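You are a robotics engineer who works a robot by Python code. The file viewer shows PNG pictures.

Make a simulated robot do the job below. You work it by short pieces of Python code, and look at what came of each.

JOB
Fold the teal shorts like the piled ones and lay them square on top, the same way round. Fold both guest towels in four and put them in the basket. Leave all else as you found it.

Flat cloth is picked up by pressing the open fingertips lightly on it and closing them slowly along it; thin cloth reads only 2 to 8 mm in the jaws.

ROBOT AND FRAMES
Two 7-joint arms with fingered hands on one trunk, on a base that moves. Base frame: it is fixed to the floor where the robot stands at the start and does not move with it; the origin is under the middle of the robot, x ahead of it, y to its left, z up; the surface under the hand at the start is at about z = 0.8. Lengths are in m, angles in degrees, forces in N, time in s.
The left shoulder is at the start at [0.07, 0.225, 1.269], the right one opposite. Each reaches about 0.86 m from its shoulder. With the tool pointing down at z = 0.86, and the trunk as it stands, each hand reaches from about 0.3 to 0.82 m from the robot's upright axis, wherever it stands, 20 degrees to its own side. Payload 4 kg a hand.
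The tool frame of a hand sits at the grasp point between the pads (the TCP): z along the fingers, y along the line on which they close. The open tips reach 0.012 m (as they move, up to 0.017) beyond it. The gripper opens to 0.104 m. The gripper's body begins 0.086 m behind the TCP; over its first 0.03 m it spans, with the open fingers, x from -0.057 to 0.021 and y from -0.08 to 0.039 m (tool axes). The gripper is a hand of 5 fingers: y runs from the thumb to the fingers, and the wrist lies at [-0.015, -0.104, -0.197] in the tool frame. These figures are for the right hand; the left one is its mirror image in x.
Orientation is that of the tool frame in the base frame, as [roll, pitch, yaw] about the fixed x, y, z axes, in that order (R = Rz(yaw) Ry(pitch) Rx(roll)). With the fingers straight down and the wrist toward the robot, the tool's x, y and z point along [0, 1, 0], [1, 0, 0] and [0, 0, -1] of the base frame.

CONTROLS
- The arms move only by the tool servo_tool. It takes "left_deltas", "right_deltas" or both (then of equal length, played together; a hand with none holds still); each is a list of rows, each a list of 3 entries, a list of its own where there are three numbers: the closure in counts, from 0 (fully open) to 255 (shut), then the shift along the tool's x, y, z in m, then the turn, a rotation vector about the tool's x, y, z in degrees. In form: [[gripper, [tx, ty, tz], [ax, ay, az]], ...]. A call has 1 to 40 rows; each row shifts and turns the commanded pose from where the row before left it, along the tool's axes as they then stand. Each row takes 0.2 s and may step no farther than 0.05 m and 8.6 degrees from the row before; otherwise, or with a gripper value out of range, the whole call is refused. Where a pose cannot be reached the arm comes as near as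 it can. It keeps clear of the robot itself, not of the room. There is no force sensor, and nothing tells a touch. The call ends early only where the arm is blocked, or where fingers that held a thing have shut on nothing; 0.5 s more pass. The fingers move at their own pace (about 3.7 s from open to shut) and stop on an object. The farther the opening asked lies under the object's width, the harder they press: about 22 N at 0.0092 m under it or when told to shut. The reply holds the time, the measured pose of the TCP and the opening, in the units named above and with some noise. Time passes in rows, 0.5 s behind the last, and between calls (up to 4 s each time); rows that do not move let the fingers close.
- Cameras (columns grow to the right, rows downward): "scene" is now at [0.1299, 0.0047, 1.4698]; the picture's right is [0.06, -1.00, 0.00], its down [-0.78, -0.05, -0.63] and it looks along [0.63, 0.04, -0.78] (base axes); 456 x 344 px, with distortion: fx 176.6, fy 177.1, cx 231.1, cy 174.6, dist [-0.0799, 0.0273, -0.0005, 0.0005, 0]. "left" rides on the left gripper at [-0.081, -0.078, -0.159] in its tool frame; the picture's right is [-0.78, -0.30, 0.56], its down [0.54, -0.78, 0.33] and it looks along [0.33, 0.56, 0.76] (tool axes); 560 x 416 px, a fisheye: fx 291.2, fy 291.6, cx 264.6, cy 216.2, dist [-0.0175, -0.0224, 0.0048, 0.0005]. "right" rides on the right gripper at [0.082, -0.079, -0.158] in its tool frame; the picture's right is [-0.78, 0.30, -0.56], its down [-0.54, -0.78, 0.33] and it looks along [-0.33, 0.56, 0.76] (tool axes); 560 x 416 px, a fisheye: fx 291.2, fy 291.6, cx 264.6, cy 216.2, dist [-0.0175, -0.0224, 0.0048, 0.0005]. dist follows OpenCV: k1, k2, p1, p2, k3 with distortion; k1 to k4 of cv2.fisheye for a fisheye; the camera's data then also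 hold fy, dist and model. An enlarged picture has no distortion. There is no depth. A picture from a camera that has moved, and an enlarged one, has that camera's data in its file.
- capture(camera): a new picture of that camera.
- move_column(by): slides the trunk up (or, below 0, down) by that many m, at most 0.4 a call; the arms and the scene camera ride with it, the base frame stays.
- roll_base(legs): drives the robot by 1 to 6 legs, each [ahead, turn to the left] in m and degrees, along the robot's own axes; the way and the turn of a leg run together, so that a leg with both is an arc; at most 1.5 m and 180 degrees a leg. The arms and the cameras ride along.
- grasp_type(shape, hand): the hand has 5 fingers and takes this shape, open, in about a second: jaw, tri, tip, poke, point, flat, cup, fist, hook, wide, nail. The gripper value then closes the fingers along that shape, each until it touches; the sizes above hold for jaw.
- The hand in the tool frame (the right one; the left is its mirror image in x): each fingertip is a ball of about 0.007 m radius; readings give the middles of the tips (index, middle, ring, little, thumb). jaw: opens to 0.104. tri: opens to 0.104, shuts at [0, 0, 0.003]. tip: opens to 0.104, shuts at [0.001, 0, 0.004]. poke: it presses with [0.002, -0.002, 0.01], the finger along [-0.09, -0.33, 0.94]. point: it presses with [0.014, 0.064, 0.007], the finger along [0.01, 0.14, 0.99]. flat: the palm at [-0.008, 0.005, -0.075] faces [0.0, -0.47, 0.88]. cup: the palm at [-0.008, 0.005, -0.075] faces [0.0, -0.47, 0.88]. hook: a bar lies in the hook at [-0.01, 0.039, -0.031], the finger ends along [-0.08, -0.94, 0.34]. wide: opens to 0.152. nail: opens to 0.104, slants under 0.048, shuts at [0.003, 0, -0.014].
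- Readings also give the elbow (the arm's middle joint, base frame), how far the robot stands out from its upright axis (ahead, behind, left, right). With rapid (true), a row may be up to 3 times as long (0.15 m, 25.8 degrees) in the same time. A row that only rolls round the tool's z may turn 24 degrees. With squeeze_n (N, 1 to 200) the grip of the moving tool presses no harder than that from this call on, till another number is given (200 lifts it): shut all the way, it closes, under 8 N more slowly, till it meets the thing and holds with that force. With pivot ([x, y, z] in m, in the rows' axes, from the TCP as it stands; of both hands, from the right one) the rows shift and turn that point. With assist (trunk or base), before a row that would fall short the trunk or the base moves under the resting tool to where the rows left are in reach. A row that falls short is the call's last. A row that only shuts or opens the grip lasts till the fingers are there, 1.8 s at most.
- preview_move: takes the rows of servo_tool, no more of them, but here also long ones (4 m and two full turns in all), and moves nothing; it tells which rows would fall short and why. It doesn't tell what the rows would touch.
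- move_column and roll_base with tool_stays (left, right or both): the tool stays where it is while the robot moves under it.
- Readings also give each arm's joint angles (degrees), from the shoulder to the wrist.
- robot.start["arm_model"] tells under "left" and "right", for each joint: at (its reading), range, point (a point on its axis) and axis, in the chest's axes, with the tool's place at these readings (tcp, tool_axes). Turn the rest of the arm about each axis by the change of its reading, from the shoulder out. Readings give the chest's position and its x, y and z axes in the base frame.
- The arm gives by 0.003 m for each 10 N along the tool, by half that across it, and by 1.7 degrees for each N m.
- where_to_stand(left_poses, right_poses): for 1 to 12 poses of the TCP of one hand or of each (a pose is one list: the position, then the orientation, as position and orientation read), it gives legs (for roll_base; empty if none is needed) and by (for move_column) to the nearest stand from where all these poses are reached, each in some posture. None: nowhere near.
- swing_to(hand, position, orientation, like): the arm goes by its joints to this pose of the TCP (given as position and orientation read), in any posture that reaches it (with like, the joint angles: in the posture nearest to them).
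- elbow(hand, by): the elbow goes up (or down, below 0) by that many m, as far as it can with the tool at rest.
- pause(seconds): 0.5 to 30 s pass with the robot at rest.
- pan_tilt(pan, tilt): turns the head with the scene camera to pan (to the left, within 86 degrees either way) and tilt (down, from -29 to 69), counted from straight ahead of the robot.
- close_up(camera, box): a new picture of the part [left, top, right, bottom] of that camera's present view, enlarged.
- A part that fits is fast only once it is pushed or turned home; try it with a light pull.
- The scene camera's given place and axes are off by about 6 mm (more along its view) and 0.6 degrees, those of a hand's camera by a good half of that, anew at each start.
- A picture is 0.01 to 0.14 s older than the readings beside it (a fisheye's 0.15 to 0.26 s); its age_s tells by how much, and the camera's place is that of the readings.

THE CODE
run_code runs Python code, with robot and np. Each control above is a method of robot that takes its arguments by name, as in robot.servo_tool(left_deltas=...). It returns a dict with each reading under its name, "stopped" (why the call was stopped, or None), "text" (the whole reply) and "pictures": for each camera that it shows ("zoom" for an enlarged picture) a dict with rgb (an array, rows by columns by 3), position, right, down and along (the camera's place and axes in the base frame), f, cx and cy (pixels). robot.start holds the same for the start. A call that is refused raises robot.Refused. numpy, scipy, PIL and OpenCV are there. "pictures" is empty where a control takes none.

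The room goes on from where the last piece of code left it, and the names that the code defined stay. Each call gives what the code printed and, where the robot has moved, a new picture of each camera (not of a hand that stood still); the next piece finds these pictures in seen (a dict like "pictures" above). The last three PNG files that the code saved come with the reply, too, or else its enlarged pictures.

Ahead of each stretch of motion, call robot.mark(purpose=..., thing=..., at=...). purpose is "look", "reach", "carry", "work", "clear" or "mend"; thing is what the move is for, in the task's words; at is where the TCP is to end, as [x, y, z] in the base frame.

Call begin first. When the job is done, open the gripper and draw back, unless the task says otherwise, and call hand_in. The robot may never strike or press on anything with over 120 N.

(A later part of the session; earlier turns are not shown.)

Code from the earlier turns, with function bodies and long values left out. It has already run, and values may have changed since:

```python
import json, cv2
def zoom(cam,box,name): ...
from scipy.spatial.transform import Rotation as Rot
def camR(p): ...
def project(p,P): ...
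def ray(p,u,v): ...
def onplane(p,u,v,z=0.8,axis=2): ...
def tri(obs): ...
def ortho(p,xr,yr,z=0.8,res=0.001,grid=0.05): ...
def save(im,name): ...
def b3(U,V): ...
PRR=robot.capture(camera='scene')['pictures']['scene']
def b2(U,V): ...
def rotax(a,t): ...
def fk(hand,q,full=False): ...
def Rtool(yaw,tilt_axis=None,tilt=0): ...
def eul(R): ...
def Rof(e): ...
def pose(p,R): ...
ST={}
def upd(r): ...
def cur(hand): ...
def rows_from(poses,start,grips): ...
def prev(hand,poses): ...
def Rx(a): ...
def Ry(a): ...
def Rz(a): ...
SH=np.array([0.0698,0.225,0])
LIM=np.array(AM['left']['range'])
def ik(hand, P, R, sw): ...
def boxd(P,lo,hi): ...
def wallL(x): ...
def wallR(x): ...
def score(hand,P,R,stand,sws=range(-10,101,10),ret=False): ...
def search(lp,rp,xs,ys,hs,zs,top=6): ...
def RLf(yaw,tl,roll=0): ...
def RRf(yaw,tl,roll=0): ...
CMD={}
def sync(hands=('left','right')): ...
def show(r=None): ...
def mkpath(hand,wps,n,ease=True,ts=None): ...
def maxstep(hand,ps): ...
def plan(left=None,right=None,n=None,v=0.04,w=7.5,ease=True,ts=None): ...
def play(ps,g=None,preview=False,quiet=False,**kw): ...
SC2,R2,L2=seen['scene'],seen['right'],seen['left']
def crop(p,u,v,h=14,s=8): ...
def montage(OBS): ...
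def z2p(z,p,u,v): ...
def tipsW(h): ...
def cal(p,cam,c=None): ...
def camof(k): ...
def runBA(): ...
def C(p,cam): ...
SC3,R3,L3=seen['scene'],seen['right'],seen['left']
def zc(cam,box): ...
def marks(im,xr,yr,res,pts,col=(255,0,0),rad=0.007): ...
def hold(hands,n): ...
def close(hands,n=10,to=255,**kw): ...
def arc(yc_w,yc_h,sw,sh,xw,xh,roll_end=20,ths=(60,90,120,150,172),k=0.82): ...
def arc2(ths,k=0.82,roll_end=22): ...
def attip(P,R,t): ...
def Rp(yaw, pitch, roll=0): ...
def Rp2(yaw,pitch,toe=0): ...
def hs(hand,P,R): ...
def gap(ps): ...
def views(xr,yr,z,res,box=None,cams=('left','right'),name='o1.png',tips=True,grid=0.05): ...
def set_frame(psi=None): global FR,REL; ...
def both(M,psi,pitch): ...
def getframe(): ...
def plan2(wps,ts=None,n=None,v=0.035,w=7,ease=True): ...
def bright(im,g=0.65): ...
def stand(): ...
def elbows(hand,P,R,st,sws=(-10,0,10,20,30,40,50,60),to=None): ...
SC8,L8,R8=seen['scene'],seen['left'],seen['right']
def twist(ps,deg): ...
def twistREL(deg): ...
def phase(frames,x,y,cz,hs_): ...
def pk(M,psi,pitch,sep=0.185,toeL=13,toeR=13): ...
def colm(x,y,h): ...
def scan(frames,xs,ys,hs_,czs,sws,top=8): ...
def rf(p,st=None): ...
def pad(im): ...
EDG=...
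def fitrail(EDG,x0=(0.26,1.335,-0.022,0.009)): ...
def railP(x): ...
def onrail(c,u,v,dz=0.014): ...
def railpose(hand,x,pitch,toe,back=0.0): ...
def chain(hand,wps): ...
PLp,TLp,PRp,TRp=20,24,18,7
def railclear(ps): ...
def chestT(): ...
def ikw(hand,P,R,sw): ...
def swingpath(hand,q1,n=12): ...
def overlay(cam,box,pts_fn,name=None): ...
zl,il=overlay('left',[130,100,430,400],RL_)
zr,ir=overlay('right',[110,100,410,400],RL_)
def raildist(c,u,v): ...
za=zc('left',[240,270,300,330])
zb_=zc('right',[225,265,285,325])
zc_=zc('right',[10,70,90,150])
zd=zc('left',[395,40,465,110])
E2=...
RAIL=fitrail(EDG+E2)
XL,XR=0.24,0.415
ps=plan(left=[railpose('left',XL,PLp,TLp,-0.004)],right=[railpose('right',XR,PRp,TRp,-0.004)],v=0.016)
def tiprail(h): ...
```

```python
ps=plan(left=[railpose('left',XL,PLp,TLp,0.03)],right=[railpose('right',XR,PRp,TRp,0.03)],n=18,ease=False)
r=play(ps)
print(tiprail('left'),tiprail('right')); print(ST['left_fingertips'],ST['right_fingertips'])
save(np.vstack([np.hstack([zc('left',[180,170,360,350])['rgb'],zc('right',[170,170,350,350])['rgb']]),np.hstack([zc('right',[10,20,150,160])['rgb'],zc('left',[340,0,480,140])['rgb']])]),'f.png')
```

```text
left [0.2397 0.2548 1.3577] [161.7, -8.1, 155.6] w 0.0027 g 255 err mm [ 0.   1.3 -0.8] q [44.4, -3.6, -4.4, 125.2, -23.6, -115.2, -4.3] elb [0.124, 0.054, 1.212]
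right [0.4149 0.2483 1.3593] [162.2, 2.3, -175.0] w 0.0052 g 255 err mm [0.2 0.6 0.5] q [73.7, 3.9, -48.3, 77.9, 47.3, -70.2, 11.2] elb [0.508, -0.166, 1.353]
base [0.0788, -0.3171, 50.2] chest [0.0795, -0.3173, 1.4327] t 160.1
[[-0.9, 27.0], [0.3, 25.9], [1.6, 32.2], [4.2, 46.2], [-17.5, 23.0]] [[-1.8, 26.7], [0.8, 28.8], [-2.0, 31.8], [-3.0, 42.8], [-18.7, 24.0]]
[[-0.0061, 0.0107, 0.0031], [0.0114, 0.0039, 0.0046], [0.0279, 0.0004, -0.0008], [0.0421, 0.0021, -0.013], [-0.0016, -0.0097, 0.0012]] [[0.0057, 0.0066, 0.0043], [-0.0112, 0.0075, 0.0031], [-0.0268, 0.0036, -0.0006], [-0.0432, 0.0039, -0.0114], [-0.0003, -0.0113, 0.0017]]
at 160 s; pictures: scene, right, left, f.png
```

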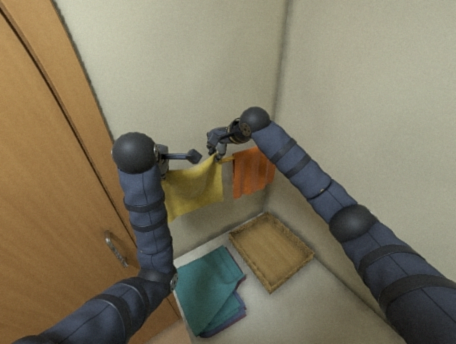

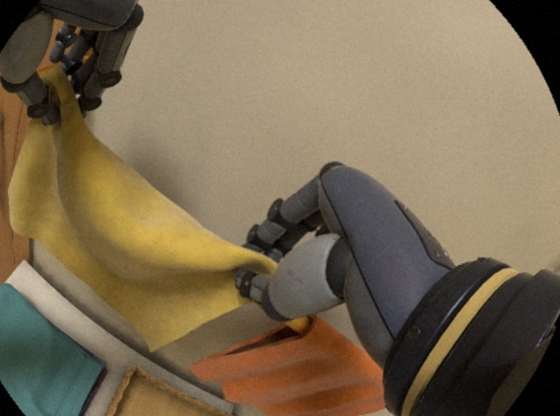

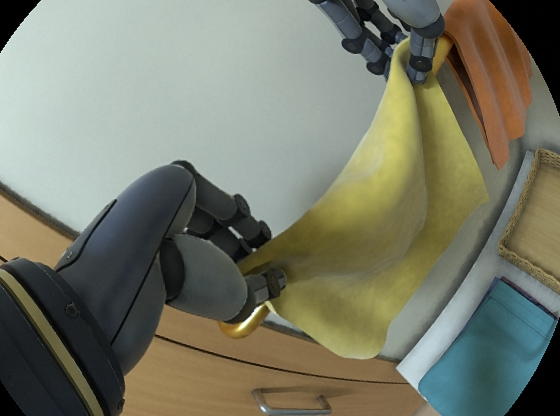

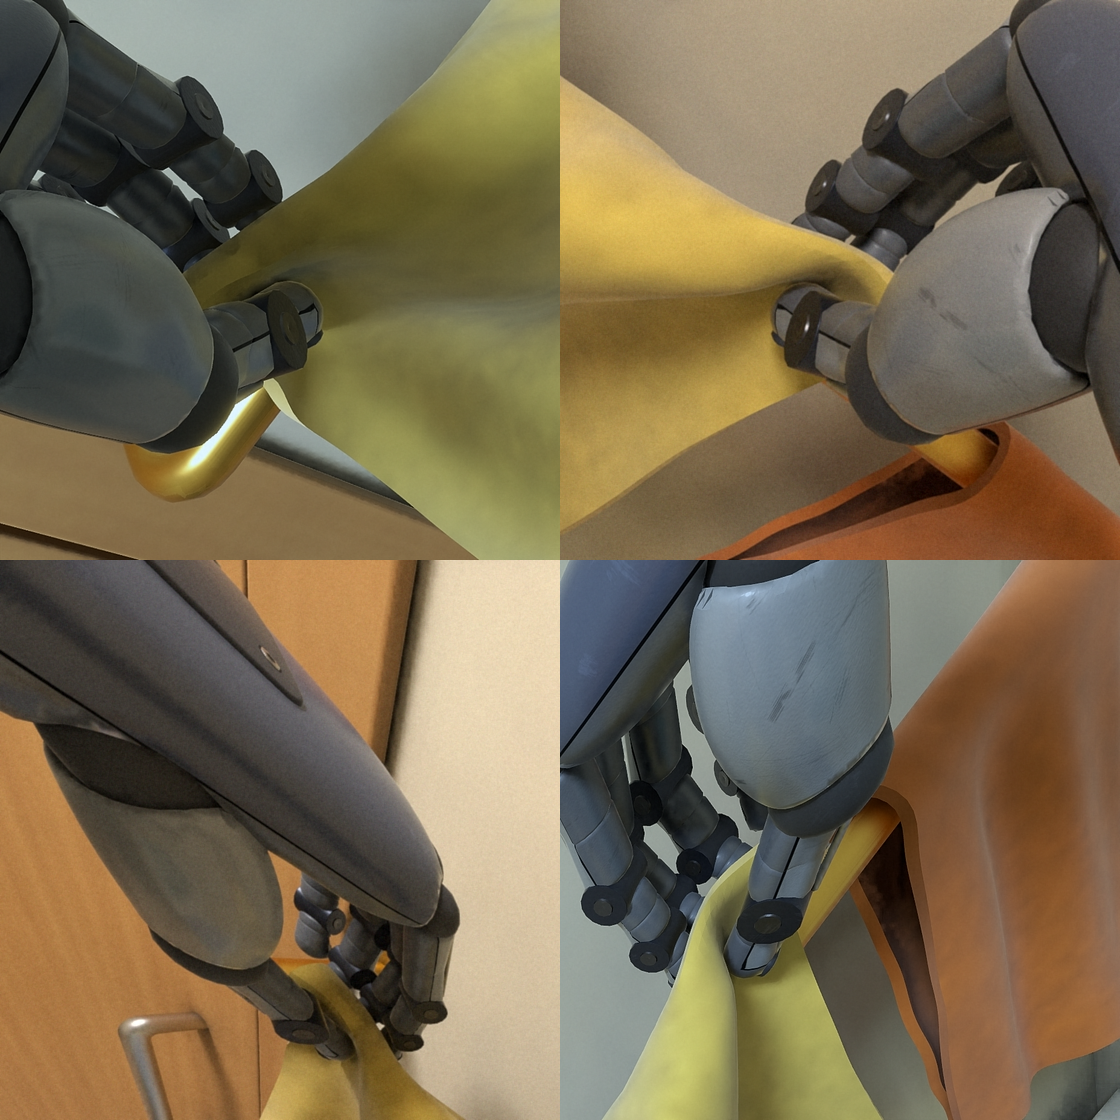

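```python
SEP=float(np.linalg.norm(CMD['left'][0]-CMD['right'][0])); print(SEP)
def planpk(frames,**kw):
    Bs=[pk(*f) for f in frames]
    return plan(left=[b['left'] for b in Bs],right=[b['right'] for b in Bs],**kw)
FRS=[([0.328,0.247,1.41],86,40,SEP,24,8),([0.338,0.22,1.485],80,55,SEP,24,8),([0.375,0.125,1.50],68,56,SEP,22,10),([0.43,0.07,1.43],54,48,SEP,18,13)]
ps=planpk(FRS,v=0.025); play(ps,preview=True); print(gap(ps)); print(np.round([np.linalg.norm(a[0]-b[0]) for a,b in zip(ps['left'],ps['right'])],3))
```

```text
0.17512798497067708
25 rows: every row is in reach
[0.012 0.012 0.012 0.011 0.011 0.011 0.011 0.011 0.011 0.011 0.011 0.011
 0.012 0.011 0.01  0.009 0.009 0.008 0.007 0.006 0.006 0.006 0.006 0.006
 0.007]
[0.175 0.175 0.175 0.175 0.175 0.175 0.175 0.176 0.176 0.177 0.177 0.178
 0.178 0.177 0.175 0.173 0.173 0.173 0.172 0.173 0.173 0.173 0.174 0.174
 0.175]
at 160 s; pictures: scene
```

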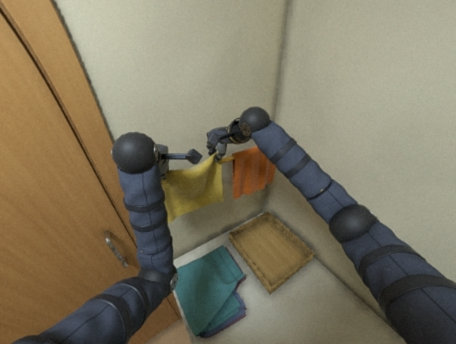

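```python
SEP=0.178
FRS=[([0.328,0.247,1.41],86,40,SEP,24,8),([0.338,0.22,1.485],80,55,SEP,24,8),([0.375,0.125,1.50],68,56,SEP,22,11),([0.43,0.07,1.43],54,45,SEP,18,15)]
ps=planpk(FRS,v=0.025)
robot.mark(purpose='carry',thing='yellow guest towel, off the rail to the counter',at=ps['left'][-1][0].tolist())
r=play(hold(['left','right'],1),squeeze_n=200,quiet=True)
r=play(ps); print(ST['stands out'])
save(np.hstack([bright(zc('right',[0,100,320,416])['rgb']),bright(zc('left',[240,100,560,416])['rgb'])]),'f.png')
```

```text
left [0.3583 0.1233 1.4297] [136.6, -12.6, 131.1] w 0.0 g 255 err mm [ 0.3  1.  -0.3] q [51.9, 9.8, -36.2, 135.9, -3.7, -102.9, 21.1] elb [0.087, 0.114, 1.244]
right [0.5025 0.0177 1.4306] [136.2, 10.6, 154.7] w 0.0 g 255 err mm [0.5 0.  0.6] q [55.2, 31.0, -34.3, 137.7, 16.9, -89.9, 33.5] elb [0.578, -0.32, 1.282]
base [0.0788, -0.3171, 50.2] chest [0.0796, -0.3176, 1.4334] t 166.9
[0.55, 0.27, 0.34, 0.46]
at 167 s; pictures: scene, right, left, f.png
```

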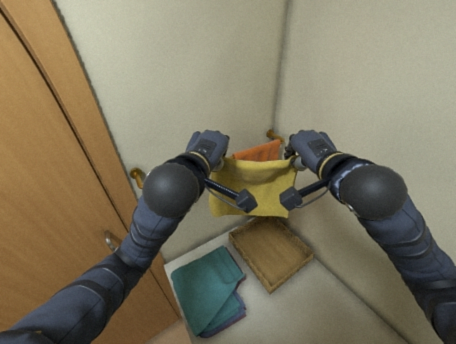

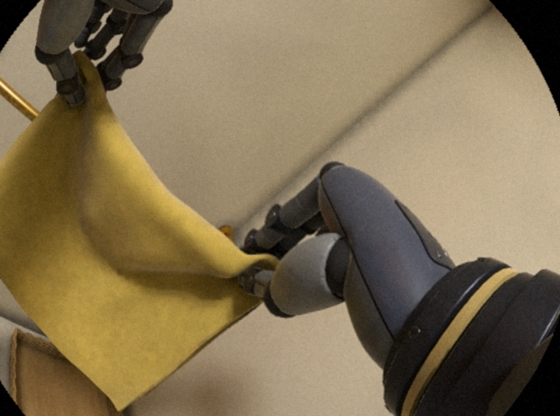

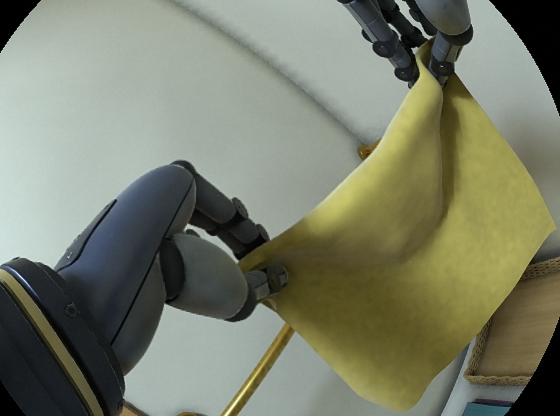

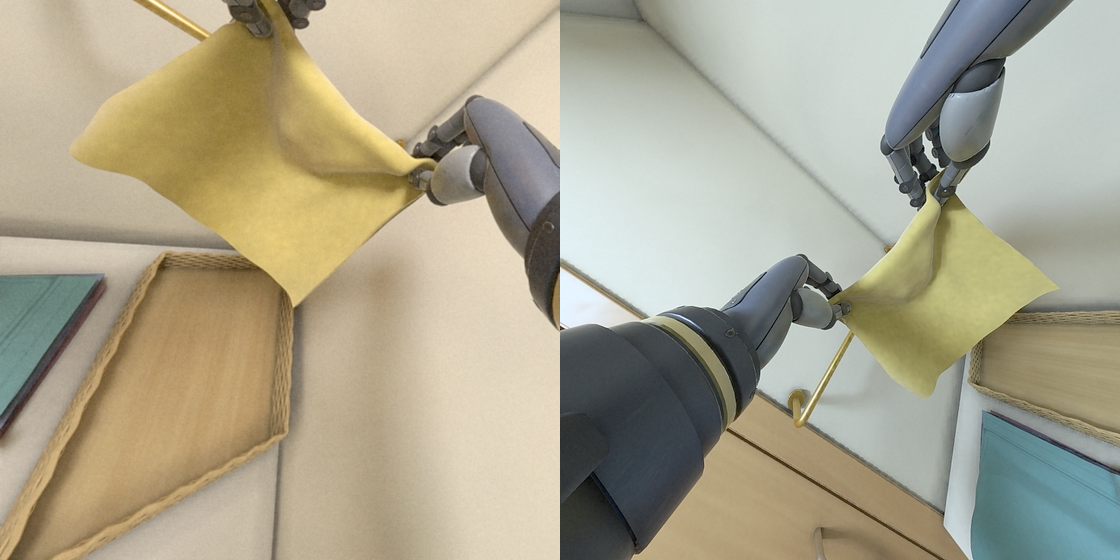

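```python
X0,Y0=0.0796,-0.3176
def phase2(frames,cz,hs_,sws=(20,35,50)):
    best=(-99,None)
    Bs=[pk(*f) for f in frames]
    for h in hs_:
        m=99
        for B in Bs:
            for hand in B:
                if m<best[0]: break
                m=min(m,score(hand,*B[hand],(X0,Y0,h,cz),sws=sws))
        if m>best[0]: best=(round(float(m),1),h)
    return best
def dirv(psi): return np.array([np.cos(np.radians(psi)),np.sin(np.radians(psi)),0])
res=[]
for cz in (1.2,1.27,1.33):
  b1=phase2([([0.70,0.115,0.93],-1,35,0.185,15,15),([0.63,0.115,0.835],-1,35,0.185,15,15)],cz,range(10,51,5))
  b2=phase2([([0.60,0.115,0.93],-1,25,0.185,15,15),([0.52,0.115,0.835],-1,15,0.185,15,15)],cz,range(10,51,5)); print(cz,b1,b2)
  for cx in (0.45,0.52,0.58):
    for cy in (-0.24,-0.32,-0.40):
      for p1 in (45,55,65,75,90):
        c_=np.array([cx,cy,0])
        p3=phase2([(c_+0.13*dirv(p1)+[0,0,1.02],p1,40,0.185,15,15),(c_-0.09*dirv(p1)+[0,0,0.83],p1,45,0.185,15,15),(c_-0.13*dirv(p1)+[0,0,0.88],p1,40,0.185,15,15)],cz,range(0,51,10))
        p4=phase2([(c_+[0,0,0.86],p1-90,0,0.185,15,15),(c_+[0,0,0.815],p1-90,0,0.185,15,15)],cz,range(-30,31,10))
        res.append((min(p3[0],p4[0]),cz,cx,cy,p1,p3,p4))
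res.sort(key=lambda t:-t[0]); print(*res[:20],sep='\n')
```

```text
1.2 (2.6, 25) (4.2, 30)
1.27 (1.7, 25) (4.4, 35)
1.33 (-99, None) (3.4, 30)
(-1.4, 1.2, 0.45, -0.4, 45, (-1.4, 30), (-0.4, -30))
(-1.4, 1.2, 0.52, -0.24, 55, (-1.4, 40), (1.7, -30))
(-1.4, 1.2, 0.52, -0.24, 65, (-1.4, 40), (1.6, -30))
(-1.4, 1.2, 0.52, -0.32, 45, (-1.4, 30), (0.6, -30))
(-1.4, 1.2, 0.52, -0.32, 55, (-1.4, 30), (0.8, -30))
(-1.4, 1.2, 0.52, -0.4, 45, (-1.4, 20), (0.6, -30))
(-1.4, 1.2, 0.58, -0.24, 45, (-1.4, 50), (1.4, -20))
(-1.4, 1.2, 0.58, -0.24, 55, (-1.4, 30), (2.6, -20))
(-1.4, 1.2, 0.58, -0.24, 65, (-1.4, 20), (2.6, -20))
(-1.4, 1.2, 0.58, -0.32, 45, (-1.4, 30), (2.3, -30))
(-1.4, 1.2, 0.58, -0.32, 55, (-1.4, 20), (2.5, -30))
(-1.4, 1.2, 0.58, -0.4, 45, (-1.4, 0), (2.0, -30))
(-1.4, 1.27, 0.45, -0.24, 45, (-1.4, 20), (1.2, -10))
(-1.4, 1.27, 0.45, -0.24, 55, (-1.4, 30), (2.6, -10))
(-1.4, 1.27, 0.45, -0.24, 65, (-1.4, 40), (3.4, -10))
(-1.4, 1.27, 0.45, -0.32, 45, (-1.4, 20), (2.4, -20))
(-1.4, 1.27, 0.45, -0.32, 55, (-1.4, 30), (3.5, -20))
(-1.4, 1.27, 0.45, -0.4, 45, (-1.4, 20), (3.9, -30))
(-1.4, 1.27, 0.52, -0.24, 45, (-1.4, 0), (2.6, -10))
(-1.4, 1.27, 0.52, -0.24, 55, (-1.4, 10), (4.0, -20))
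at 167 s; pictures: none, as the robot has not moved
```

```python
def score(hand,P,R,stand,sws=range(-10,101,10),ret=False):
    x,y,h,cz=stand; Rb=Rz(np.radians(h)); o=np.array([x,y,cz])
    Pc=Rb.T@(np.array(P)-o); Rc=Rb.T@R; best=(-99,None)
    for sw in sws:
        s=ik(hand,Pc,Rc,sw)
        if s is None: return (-99,None) if ret else -99
        q,E,W,d=s
        m=min(np.min(q-LIM[:,0]),np.min(LIM[:,1]-q))/4.0
        m=min(m,(0.64-d)*100)
        pts=np.vstack([E+(W-E)*np.linspace(0,1,5)[:,None],W+(Pc-W)*np.array([[.35],[.7]])])
        m=min(m,100*(boxd(pts,[-0.15,-0.16,-0.18],[0.135,0.16,0.15]).min()-0.05),100*(boxd(pts,[-0.27,-0.09,-2],[-0.1,0.09,0]).min()-0.05))
        pw=pts[:5]@Rb.T+o
        m=min(m,100*(np.min(wallL(pw[:,0])-pw[:,1])-0.06),100*(np.min(pw[:,1]-wallR(pw[:,0]))-0.06),100*(boxd(pw,[0.12,-0.055,0],[1,1,0.86]).min()-0.05),100*(boxd(pw,[0.12,-1,0],[1,1,0.80]).min()-0.05))
        if m>best[0]: best=(m,(sw,q.round(0),(Rb@E+o).round(3)))
    return best if ret else best[0]
res=[]
for cz in (1.25,):
  for cx in (0.46,0.52,0.58):
    for cy in (-0.22,-0.28,-0.34):
      for p1 in (45,55,65):
        c_=np.array([cx,cy,0])
        p3=phase2([(c_+0.13*dirv(p1)+[0,0,1.02],p1,40,0.185,15,15),(c_-0.09*dirv(p1)+[0,0,0.83],p1,42,0.185,15,15),(c_-0.12*dirv(p1)+[0,0,0.87],p1,40,0.185,15,15)],cz,range(0,51,5),sws=(30,45))
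        p4=phase2([(c_+[0,0,0.86],p1-90,0,0.185,15,15),(c_+[0,0,0.815],p1-90,0,0.185,15,15)],cz,range(-30,31,5),sws=(30,45))
        res.append((min(p3[0],p4[0]),cz,cx,cy,p1,p3,p4))
res.sort(key=lambda t:-t[0]); print(*res[:14],sep='\n')
for cx,cy,p1 in [(0.55,-0.25,50),(0.55,-0.28,45),(0.55,-0.25,55)]:
    c_=np.array([cx,cy,0]); print(cx,cy,p1)
    for h in range(-20,36,5):
        p3=phase2([(c_+0.13*dirv(p1)+[0,0,1.02],p1,40,0.185,15,15),(c_-0.09*dirv(p1)+[0,0,0.83],p1,42,0.185,15,15),(c_-0.12*dirv(p1)+[0,0,0.87],p1,40,0.185,15,15)],1.25,[h],sws=(30,45,60))
        p4=phase2([(c_+[0,0,0.86],p1-90,0,0.185,15,15),(c_+[0,0,0.815],p1-90,0,0.185,15,15)],1.25,[h],sws=(30,45,60,75))
        print('  ',h,p3[0],p4[0],end=';')
    print()
```

```text
(3.0, 1.25, 0.58, -0.28, 45, (3.2, 25), (3.0, -25))
(2.8, 1.25, 0.52, -0.22, 55, (2.8, 45), (3.0, -15))
(2.6, 1.25, 0.52, -0.28, 45, (2.9, 35), (2.6, -25))
(2.4, 1.25, 0.58, -0.22, 55, (2.4, 30), (3.8, -15))
(2.3, 1.25, 0.58, -0.22, 45, (4.6, 35), (2.3, -10))
(1.9, 1.25, 0.52, -0.22, 45, (4.2, 35), (1.9, -20))
(1.4, 1.25, 0.52, -0.34, 45, (1.4, 30), (3.6, -30))
(1.2, 1.25, 0.46, -0.22, 55, (1.2, 45), (1.6, -15))
(1.2, 1.25, 0.58, -0.34, 45, (1.2, 20), (4.0, -30))
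(0.8, 1.25, 0.46, -0.28, 45, (0.9, 35), (0.8, -25))
(0.8, 1.25, 0.52, -0.28, 55, (0.8, 40), (4.1, -30))
(0.5, 1.25, 0.58, -0.28, 55, (0.5, 25), (4.6, -15))
(0.1, 1.25, 0.46, -0.28, 55, (0.1, 45), (2.6, -20))
(0.1, 1.25, 0.46, -0.34, 45, (0.1, 35), (2.5, -30))
0.55 -0.25 50
   -20 -5.5 3.0;   -15 -4.7 2.9;   -10 -3.9 2.4;   -5 -3.1 1.9;   0 -2.3 1.4;   5 -1.5 0.9;   10 -0.7 0.5;   15 0.0 0.1;   20 0.8 -0.2;   25 1.5 -0.5;   30 2.3 -0.6;   35 2.9 -0.7;
0.55 -0.28 45
   -20 -4.8 2.8;   -15 -4.0 2.2;   -10 -3.2 1.7;   -5 -2.4 1.2;   0 -1.6 0.7;   5 -0.8 0.3;   10 0.0 -0.1;   15 0.8 -0.5;   20 1.6 -0.8;   25 2.3 -1.0;   30 3.1 -1.1;   35 3.1 -1.1;
0.55 -0.25 55
   -20 -6.2 3.9;   -15 -5.5 3.7;   -10 -4.7 3.2;   -5 -4.0 2.7;   0 -3.2 2.3;   5 -2.5 1.8;   10 -1.8 1.4;   15 -1.0 1.1;   20 -0.3 0.8;   25 0.4 0.6;   30 1.1 0.5;   35 1.6 0.5;
at 167 s; pictures: none, as the robot has not moved
```

```python
SEP=0.185
c_=np.array([0.53,-0.255,0]); P1=48
def layframes(c_,P1,sep):
    d=dirv(P1)
    return [(c_+0.105*d+[0,0,1.04],P1,40,sep,16,16),(c_+0.095*d+[0,0,0.99],P1,40,sep,16,16),(c_+0.04*d+[0,0,0.935],P1,40,sep,16,16),(c_-0.04*d+[0,0,0.865],P1,41,sep,16,16),(c_-0.10*d+[0,0,0.828],P1,42,sep,16,16),(c_-0.125*d+[0,0,0.87],P1,40,sep,16,16)]
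for h in (30,35,40,45,50):
    print(h,[{k:round(float(score(k,*v,(X0,Y0,h,1.25),sws=(30,45,60))),1) for k,v in pk(*f).items()} for f in layframes(c_,P1,SEP)[::2]+layframes(c_,P1,SEP)[-1:]])
```

```text
30 [{'left': 4.0, 'right': 5.3}, {'left': 3.8, 'right': 5.9}, {'left': 3.6, 'right': 6.0}, {'left': 2.1, 'right': 5.7}]
35 [{'left': 4.4, 'right': 4.5}, {'left': 4.1, 'right': 5.3}, {'left': 4.1, 'right': 6.0}, {'left': 2.8, 'right': 5.4}]
40 [{'left': 3.5, 'right': 3.9}, {'left': 3.6, 'right': 4.9}, {'left': 3.7, 'right': 5.7}, {'left': 3.4, 'right': 4.2}]
45 [{'left': 3.2, 'right': 3.3}, {'left': 2.6, 'right': 4.6}, {'left': 3.5, 'right': 4.2}, {'left': 3.2, 'right': 2.8}]
50 [{'left': 2.2, 'right': 2.9}, {'left': 1.6, 'right': 4.4}, {'left': 3.2, 'right': 3.4}, {'left': 3.0, 'right': 1.5}]
at 167 s; pictures: none, as the robot has not moved
```

```python
robot.mark(purpose='carry',thing='yellow guest towel, onto the counter',at=pk(*layframes(c_,P1,SEP)[0])['left'][0].tolist())
r=upd(robot.move_column(by=-0.18)); sync(); show(r)
LF=layframes(c_,P1,SEP)
ps=planpk([([0.53,-0.07,1.15],51,42,0.182,17,16)]+LF,v=0.03); play(ps,preview=True)
ps=planpk([([0.53,-0.07,1.15],51,42,0.182,17,16)]+LF[:1],v=0.03); print(gap(ps).min())
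```

```text
left [0.358  0.1231 1.2506] [136.6, -12.6, 131.1] w 0.0 g 255 err mm [0. 0. 0.] q [52.1, 9.8, -36.1, 135.9, -3.6, -102.9, 21.0] elb [0.088, 0.1141, 1.065]
right [0.5019 0.017  1.251 ] [136.2, 10.6, 154.8] w 0.0 g 255 err mm [0. 0. 0.] q [55.5, 31.3, -34.6, 137.8, 17.1, -89.9, 33.9] elb [0.579, -0.321, 1.104]
base [0.0788, -0.3171, 50.2] chest [0.0795, -0.318, 1.2532] t 170.3
34 rows: left hand would fall short: row 23, 24, 25, 26, 27, 28, 29, 30, 31, 32, 33, 34 (row 23: the arm would meet the robot's body; short by 0.025 m and 0.0 degrees; the last pose is in reach with the trunk moved by -0.65 m; with assist the robot looks for a place from which the rows are in reach); right hand would fall short: row 7, 8, 9, 11 (row 7: joint 4 at its end (1 is at the shoulder); short by 0.021 m and 0.0 degrees; another posture of the arm reaches the last pose; with assist the robot looks for a place from which the rows are in reach)
0.014
at 170 s; pictures: scene, right, left
```

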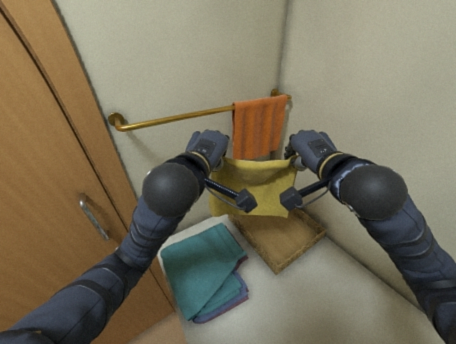

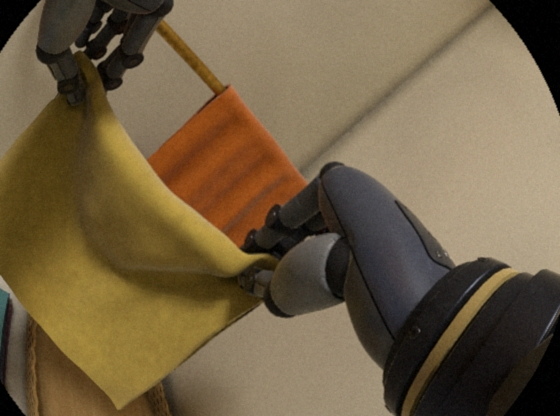

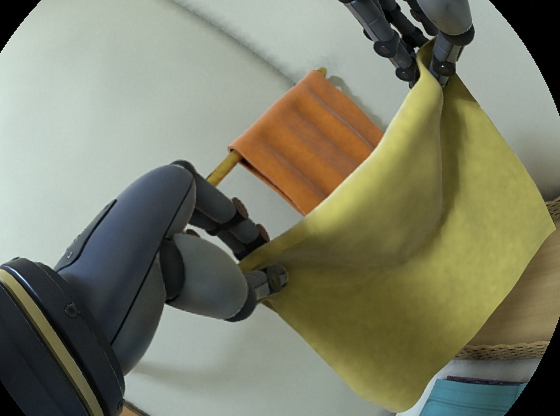

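```python
_score0=score
def score(hand,P,R,stand,sws=range(-10,101,10),ret=False):
    best=(-99,None); x,y,h,cz=stand; Rb=Rz(np.radians(h)); o=np.array([x,y,cz])
    for sw in sws:
        m,info=_score0(hand,P,R,stand,[sw],True)
        if info is None: return (-99,None) if ret else -99
        E=Rb.T@(info[2]-o); S=SH*[1,1 if hand=='left' else -1,1]
        pts=S+(E-S)*np.linspace(0.45,1,4)[:,None]
        m=min(m,100*(boxd(pts,[-0.15,-0.16,-0.18],[0.135,0.16,0.15]).min()-0.045)*2)
        if m>best[0]: best=(m,info)
    return best if ret else best[0]
for c_,P1 in [(np.array([0.53,-0.255,0]),48),(np.array([0.55,-0.24,0]),42),(np.array([0.55,-0.24,0]),48)]:
  print(c_,P1)
  for h in (10,15,20,25,30,50):
    print(h,[[round(float(score(k,*v,(X0,Y0,h,1.253),sws=(30,45,60))),1) for k,v in pk(*f).items()] for f in layframes(c_,P1,SEP)],phase2([(c_+[0,0,0.86],P1-90,0,0.185,15,15),(c_+[0,0,0.815],P1-90,0,0.185,15,15)],1.253,range(-30,10,5),sws=(30,45,60)))
```

```text
[ 0.53  -0.255  0.   ] 48
10 [[3.2, 9.3], [2.5, 9.9], [1.9, 9.1], [1.5, 9.3], [0.5, 6.0], [-1.0, 7.1]] (1.5, -20)
15 [[3.4, 8.2], [2.6, 8.8], [1.9, 8.2], [1.6, 8.6], [1.3, 6.0], [-0.2, 6.6]] (1.5, -20)
20 [[2.6, 7.2], [3.1, 7.9], [2.4, 7.4], [1.9, 8.0], [1.0, 6.0], [0.0, 6.3]] (1.5, -20)
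25 [[3.0, 6.2], [3.8, 6.9], [3.1, 6.6], [2.1, 7.5], [0.2, 6.0], [-1.0, 6.0]] (1.5, -20)
30 [[2.3, 5.4], [2.9, 6.1], [2.6, 6.0], [1.0, 7.1], [-0.6, 6.0], [-1.7, 5.9]] (1.5, -20)
50 [[-0.9, 3.0], [-1.5, 4.0], [-3.0, 4.5], [-3.4, 5.5], [-3.4, 3.4], [-3.9, 1.0]] (1.5, -20)
[ 0.55 -0.24  0.  ] 42
10 [[3.6, 9.7], [4.5, 10.2], [3.8, 9.2], [2.1, 9.0], [1.5, 6.0], [1.4, 6.5]] (0.7, -15)
15 [[4.1, 8.6], [5.1, 9.1], [4.2, 8.3], [2.9, 8.3], [1.5, 6.0], [1.5, 6.0]] (0.7, -15)
20 [[4.8, 7.5], [5.7, 8.1], [4.2, 7.4], [2.9, 7.7], [2.2, 6.0], [1.8, 5.6]] (0.7, -15)
25 [[5.5, 6.5], [5.9, 7.2], [4.3, 6.7], [2.9, 7.1], [2.9, 6.0], [2.7, 5.3]] (0.7, -15)
30 [[4.5, 5.6], [5.2, 6.3], [4.5, 6.0], [3.3, 6.7], [2.7, 6.0], [2.3, 5.1]] (0.7, -15)
50 [[0.2, 3.1], [-0.3, 4.0], [-1.3, 4.3], [-1.6, 5.2], [-0.4, 3.0], [-0.6, 0.4]] (0.7, -15)
[ 0.55 -0.24  0.  ] 48
10 [[3.5, 10.7], [2.8, 11.2], [2.1, 10.3], [1.6, 9.8], [1.4, 6.0], [-0.1, 7.7]] (1.7, -15)
15 [[3.8, 9.5], [3.2, 10.1], [2.5, 9.3], [1.6, 9.3], [2.2, 6.0], [0.7, 7.1]] (1.7, -15)
20 [[3.1, 8.4], [3.9, 9.0], [3.3, 8.4], [1.9, 8.7], [1.6, 6.0], [0.6, 6.7]] (1.7, -15)
25 [[3.8, 7.4], [4.6, 8.1], [4.0, 7.6], [2.7, 8.1], [0.6, 6.0], [-0.2, 6.4]] (1.7, -15)
30 [[2.7, 6.5], [3.3, 7.2], [2.8, 6.9], [1.1, 7.7], [-0.3, 6.0], [-1.1, 6.1]] (1.7, -15)
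50 [[-0.6, 3.9], [-1.3, 4.8], [-2.9, 5.1], [-4.1, 5.9], [-3.8, 3.7], [-4.0, 3.0]] (1.7, -15)
at 170 s; pictures: none, as the robot has not moved
```

```python
c_=np.array([0.54,-0.255,0]); P1=43
r=upd(robot.roll_base(legs=[[0,-28]])); sync(); show(r)
r=upd(robot.pan_tilt(pan=-12,tilt=52))
LF=layframes(c_,P1,SEP)
ps=planpk(LF,v=0.03); play(ps,preview=True)
ps=planpk(LF[:1],v=0.03); print(gap(ps).min())
```

```text
left [ 0.5311 -0.056   1.2496] [136.6, -12.6, 103.5] w 0.0 g 255 err mm [0. 0. 0.] q [52.0, 9.8, -36.3, 135.9, -3.8, -102.9, 21.1] elb [0.287, 0.061, 1.0641]
right [ 0.6095 -0.216   1.2505] [136.1, 10.7, 127.1] w 0.0 g 255 err mm [0. 0. 0.] q [55.5, 31.3, -34.7, 137.7, 17.0, -89.8, 33.9] elb [0.521, -0.5519, 1.104]
base [0.0784, -0.3213, 22.7] chest [0.0797, -0.3169, 1.2532] t 173.7
29 rows: every row is in reach
0.012
at 175 s; pictures: scene, right, left
```

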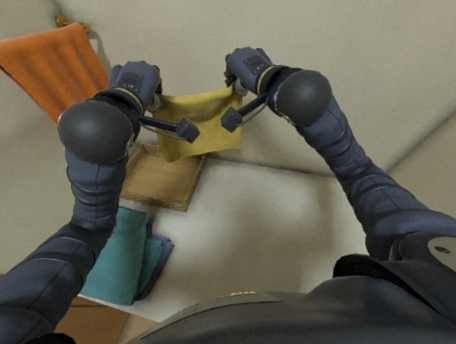

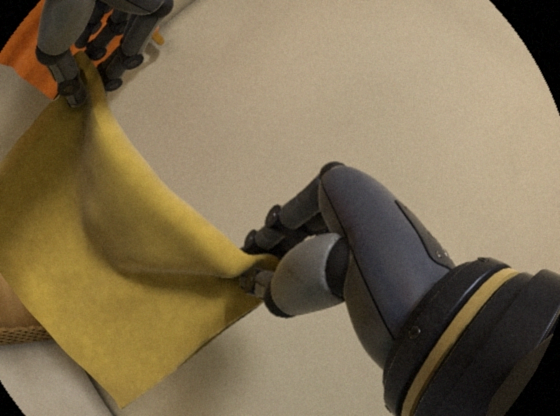

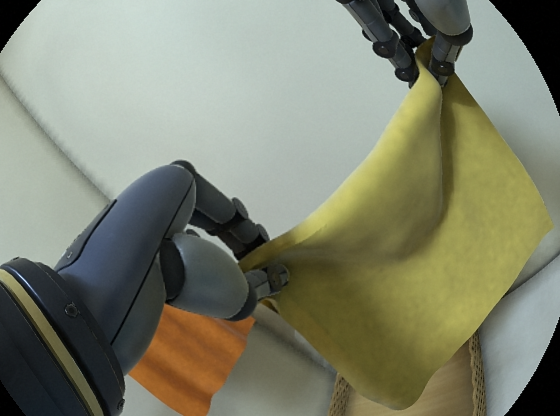

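```python
print('hem R',tri([(C(seen['right'],'right'),122,409),(C(seen['left'],'left'),552,228),(C(seen['scene'],'scene'),240,147)]))
r=play(ps)
ZS=zc('scene',[130,90,300,220]); save(cv2.resize(ZS['rgb'],None,fx=2,fy=2,interpolation=cv2.INTER_CUBIC),'g.png')
```

```text
hem R (array([ 0.60759377, -0.24233384,  1.05683853]), array([0.0022, 0.0022, 0.0023]))
left [ 0.5542 -0.1168  1.0403] [141.1, -10.3, 120.6] w 0.0 g 255 err mm [ 0.5 -1.1  0.3] q [32.9, 5.8, -63.7, 116.6, -40.8, -98.2, 49.0] elb [0.223, 0.003, 0.981]
right [ 0.6794 -0.2517  1.0397] [141.0, 10.0, 145.2] w 0.0 g 255 err mm [-0.5 -0.7 -0.3] q [25.7, 53.0, -34.9, 118.6, 29.6, -29.7, 19.3] elb [0.427, -0.694, 1.074]
base [0.0784, -0.3213, 22.7] chest [0.0798, -0.3177, 1.2535] t 177.8
at 178 s; pictures: scene, right, left, g.png
```

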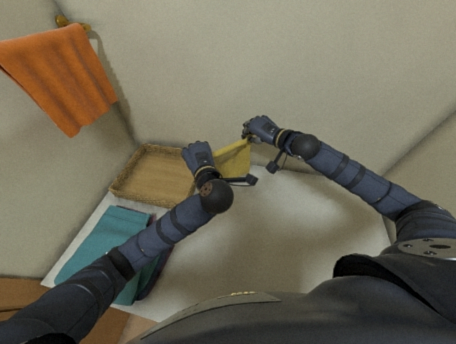

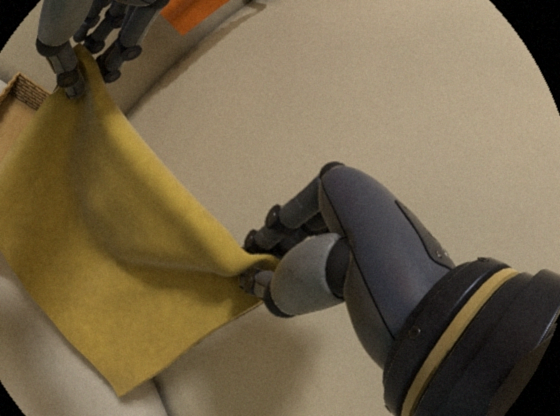

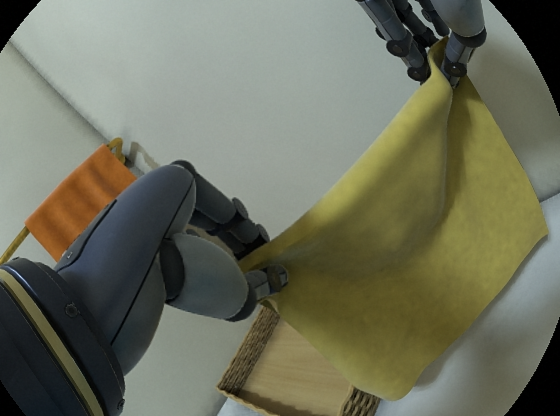

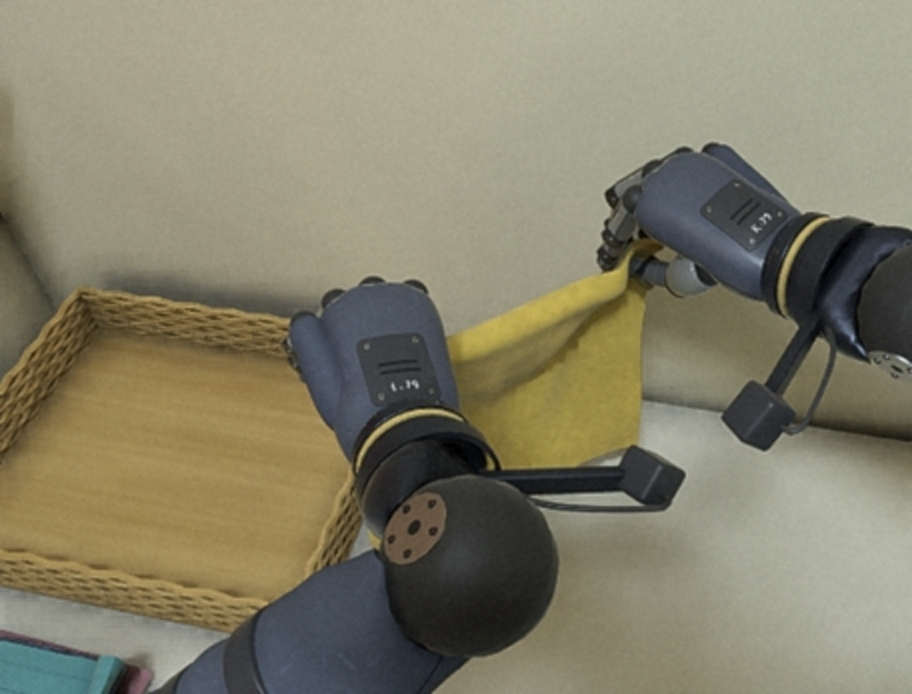

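```python
for f in (LF[0],LF[2],LF[4],LF[5]):
    print(f[0]); elbows('right',*pk(*f)['right'],stand(),sws=(15,30,45,60))
```

```text
[ 0.61679214 -0.18339017  1.04      ]
15 [ 12.  17.  -1. 118.  44. -56. -29.] E [ 0.348 -0.553  0.949] 
30 [ 13.  29.  -9. 118.  44. -47. -16.] E [ 0.372 -0.611  0.977] 
45 [ 17.  41. -20. 118.  40. -38.  -2.] E [ 0.399 -0.659  1.018] 
60 [ 26.  52. -34. 118.  31. -30.  18.] E [ 0.427 -0.693  1.071] 
[ 0.56925415 -0.22772007  0.935     ]
15 [ -8.  15.   5. 117.  57. -43. -49.] E [ 0.244 -0.587  0.935] 
30 [ -8.  27.  -3. 117.  55. -33. -37.] E [ 0.271 -0.645  0.96 ] 
45 [ -6.  40. -13. 117.  45. -22. -19.] E [ 0.306 -0.691  0.996] 
60 [  0.  51. -26. 117.  19. -15.  16.] E [ 0.346 -0.724  1.041] 
[ 0.46686463 -0.32319984  0.828     ]
15 [-31.   6.  19. 112.  94. -45. -98.] E [ 0.106 -0.595  0.963] 
30 [ -34.   18.   11.  112.  105.  -33. -101.] E [ 0.124 -0.655  0.983] 
45 [ -36.   30.    3.  112.  123.  -21. -112.] E [ 0.155 -0.707  1.009] 
60 [ -35.   42.   -7.  112.  165.  -13. -148.] E [ 0.198 -0.748  1.039] 
[ 0.44858079 -0.3402498   0.87      ]
15 [-34.   3.  25. 122.  87. -51. -87.] E [ 0.084 -0.591  0.972] 
30 [-39.  15.  18. 122.  94. -37. -88.] E [ 0.096 -0.656  0.996] 
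45 [-42.  28.  11. 122. 105. -24. -92.] E [ 0.124 -0.713  1.026] 
60 [ -45.   40.    4.  122.  131.  -12. -112.] E [ 0.165 -0.759  1.061]
at 178 s; pictures: none, as the robot has not moved
```

```python
r=upd(robot.elbow(hand='right',by=-0.105))
d=dirv(P1)
def F_(s,z,pitch=40,c=None): return ((c_ if c is None else c)+s*d+[0,0,z],P1,pitch,SEP,16,16)
ps=planpk([F_(0.098,1.008),F_(0.06,0.98),F_(0.005,0.935)],v=0.018); play(ps,preview=True)
r=play(ps)
ZS=zc('scene',[160,120,330,250]); save(cv2.resize(ZS['rgb'],None,fx=2,fy=2,interpolation=cv2.INTER_CUBIC),'g.png')
```

```text
12 rows: every row is in reach
left [ 0.4798 -0.1839  0.9352] [141.1, -10.3, 120.6] w 0.0 g 255 err mm [-0.8  0.   0.2] q [19.5, 5.7, -78.6, 111.3, -57.0, -99.4, 62.5] elb [0.157, -0.0269, 0.944]
right [ 0.6063 -0.3201  0.9356] [141.3, 10.2, 145.3] w 0.0 g 255 err mm [-0.4 -0.9  0.6] q [-14.9, 35.2, -3.5, 122.3, 54.2, -25.8, -31.7] elb [0.258, -0.692, 0.987]
base [0.0784, -0.3213, 22.7] chest [0.0798, -0.318, 1.2536] t 183.2
at 183 s; pictures: scene, right, left, g.png
```

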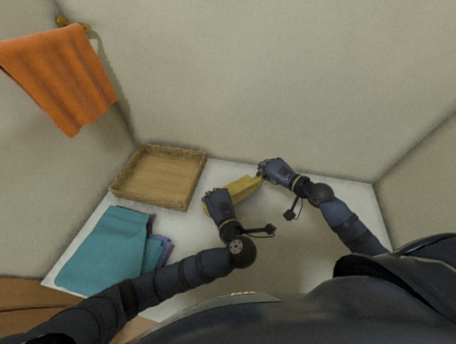

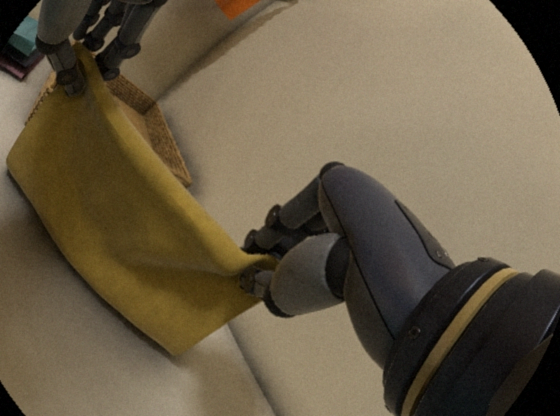

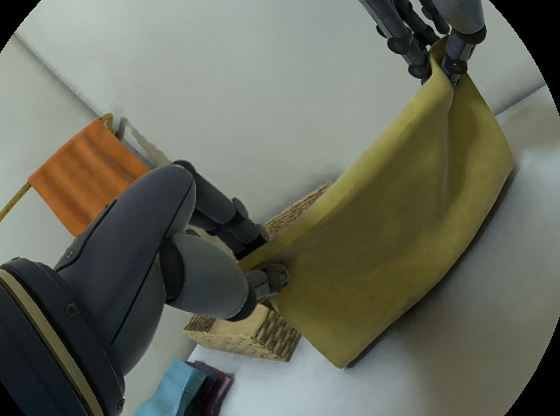

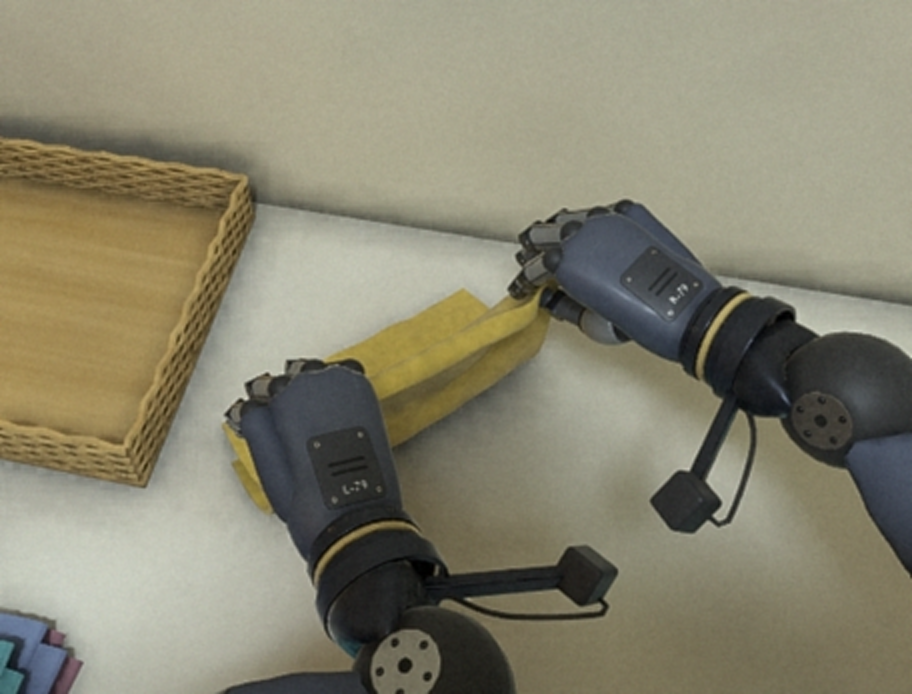

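```python
s2=C(SC2,'scene'); print('near right corner',onplane(s2,361,171),'far right',onplane(s2,264,86),onplane(C(L2,'left'),222,117),onplane(C(L3,'left'),191,80))
sN=C(seen['scene'],'scene'); print(onplane(sN,372,183),onplane(sN,380,215))
s8=C(SC8,'scene'); print(onplane(s8,417,141),onplane(s8,452,255))
print('floor line',onplane(C(PRR,'scene'),*b2(560,505),z=0),onplane(C(PRR,'scene'),*b2(700,514),z=0))
```

```text
near right corner [ 0.0879376  -0.82252982  0.8       ] far right [ 0.7508508  -0.84526825  0.8       ] [ 0.75472918 -0.85239533  0.8       ] [ 0.75239536 -0.86167179  0.8       ]
[ 0.7566646  -0.85356619  0.8       ] [ 0.59097196 -0.83731165  0.8       ]
[ 0.75955154 -0.85819858  0.8       ] [ 0.17643208 -0.81539525  0.8       ]
Traceback (most recent call last):
  File "code102", line 5, in <module>
    print('floor line',onplane(C(PRR,'scene'),*b2(560,505),z=0),onplane(C(PRR,'scene'),*b2(700,514),z=0))
                                               ~~^^^^^^^^^
TypeError: 'tuple' object is not callable
at 183 s; pictures: none, as the robot has not moved
```

```python
def b2(U,V): return ((U+0.5)/2-0.5,(V+0.5)/2-0.5)
def wallR(x): return -0.82-0.05*(x-0.1)
ps=planpk([F_(-0.055,0.88,40),F_(-0.112,0.83,42)],v=0.02); play(ps,preview=True)
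r=play(ps)
ZS=zc('scene',[160,130,330,260]); save(cv2.resize(ZS['rgb'],None,fx=2,fy=2,interpolation=cv2.INTER_CUBIC),'g.png')
```

```text
11 rows: every row is in reach
left [ 0.3946 -0.2641  0.8296] [139.3, -10.8, 120.9] w 0.0 g 255 err mm [-0.4 -0.4 -0.4] q [3.9, 0.5, -87.9, 92.0, -74.1, -98.6, 79.2] elb [0.085, -0.09, 0.924]
right [ 0.5208 -0.4002  0.8304] [139.2, 10.3, 145.0] w 0.0 g 255 err mm [-0.4 -1.2  0.4] q [-29.2, 61.6, -27.1, 112.9, 60.4, 24.2, -32.8] elb [0.282, -0.787, 1.101]
base [0.0784, -0.3213, 22.7] chest [0.0798, -0.3178, 1.2533] t 186.2
at 186 s; pictures: scene, right, left, g.png
```

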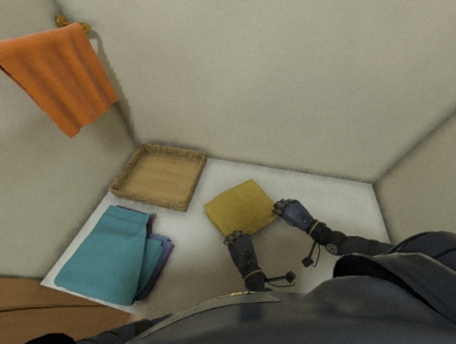

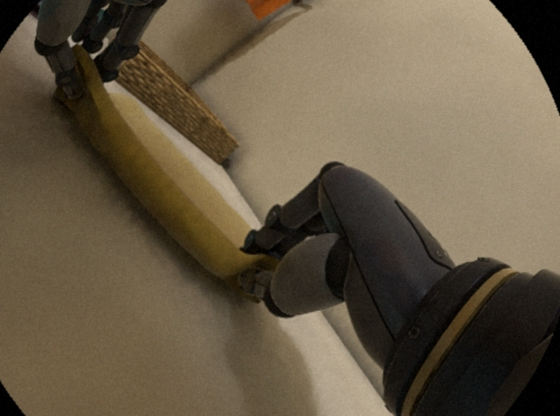

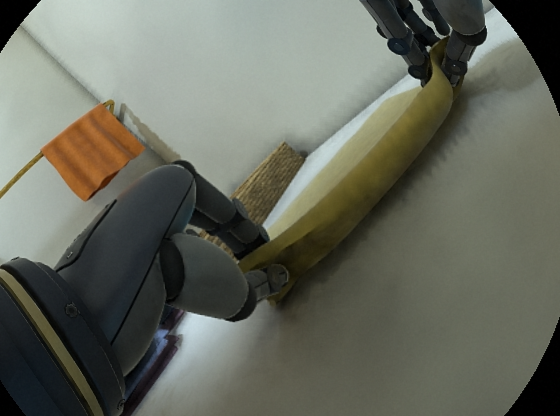

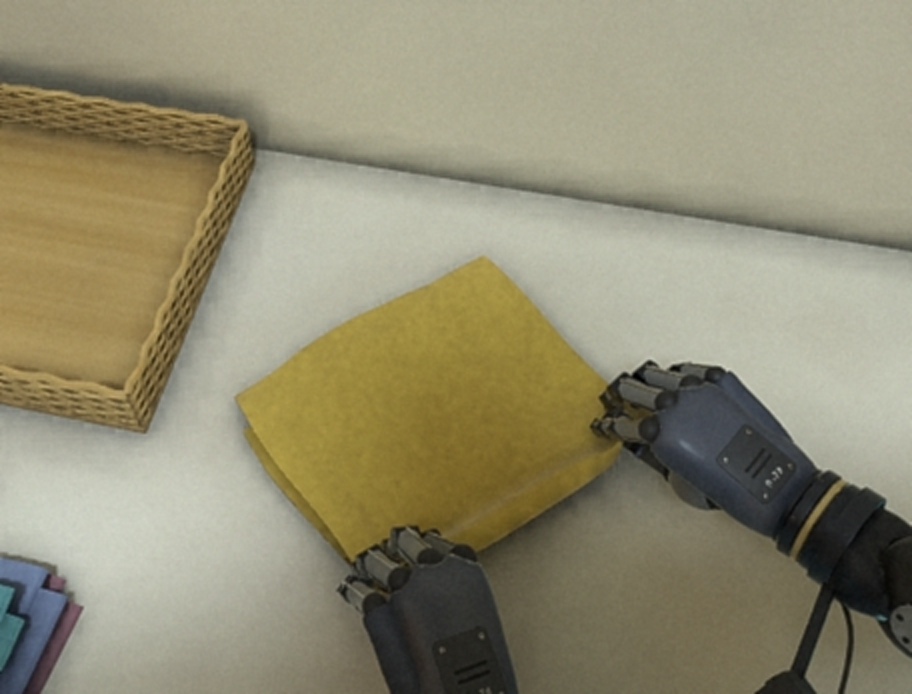

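```python
o,Rb=chestT(); print(ST['stands out'],Rb.T@(np.array(ST['right_elbow'])-o))
def jac(hand,q):
    P,R,pts,axs=fk(hand,q,True); J=np.zeros((6,7))
    for i in range(7):
        a=axs[i]/np.linalg.norm(axs[i]); J[:3,i]=np.cross(a,P-pts[i]); J[3:,i]=a
    return P,R,J,pts
def emulate(hand,q0,poses,Wt=None,chest=None,sub=3,start=None):
    o,Rb=chest or chestT(); q=np.array(q0,float); out=[]; Wt=np.ones(7) if Wt is None else np.array(Wt)
    for P1_,R1_ in poses:
        Pt,Rt=Rb.T@(P1_-o),Rb.T@R1_
        for k in range(sub+2):
            P,R,J,pts=jac(hand,q); f=1/(sub-k) if k<sub else 1
            e=f*np.r_[Pt-P,Rot.from_matrix(Rt@R.T).as_rotvec()]
            w=Wt.copy()
            for it in range(3):
                JW=J*w; dq=np.degrees(w*(J.T@np.linalg.solve(JW@J.T+1e-6*np.eye(6),e)))
                bad=((q+dq>LIM[:,1])|(q+dq<LIM[:,0]))&(w>1e-3)
                if not bad.any(): break
                w[bad]=1e-4
            q=q+dq
        P,R,J,pts=jac(hand,q); out.append((q.copy(),Rb@pts[3]+o))
    return out
q0=[-14.9,35.2,-3.5,122.3,54.2,-25.8,-31.7]; q0l=[19.5,5.7,-78.6,111.3,-57.0,-99.4,62.5]
for wt in (1,0.3,0.1,0.03):
    W_=[1,1,1,1,wt,wt,wt]
    a=emulate('right',q0,ps['right'],W_)[-1]; b=emulate('left',q0l,ps['left'],W_)[-1]; print(wt,a[0].round(0),a[1].round(3),b[0].round(0),b[1].round(3))
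```

```text
[0.4, 0.27, 0.31, 0.59] [ 0.00522064 -0.51087324 -0.15225956]
1 [-30.  61. -26. 113.  59.  23. -32.] [ 0.278 -0.786  1.097] [   8.    1.  -92.   92.  -70. -102.   81.] [ 0.104 -0.082  0.926]
0.3 [-30.  61. -26. 113.  59.  23. -32.] [ 0.277 -0.786  1.097] [   8.    1.  -92.   92.  -70. -102.   81.] [ 0.104 -0.082  0.926]
0.1 [-30.  61. -26. 113.  59.  23. -32.] [ 0.277 -0.786  1.097] [   8.    1.  -92.   92.  -70. -102.   81.] [ 0.104 -0.082  0.926]
0.03 [-30.  61. -26. 113.  59.  23. -32.] [ 0.277 -0.786  1.097] [   8.    1.  -92.   92.  -70. -102.   81.] [ 0.104 -0.082  0.926]
at 186 s; pictures: none, as the robot has not moved
```

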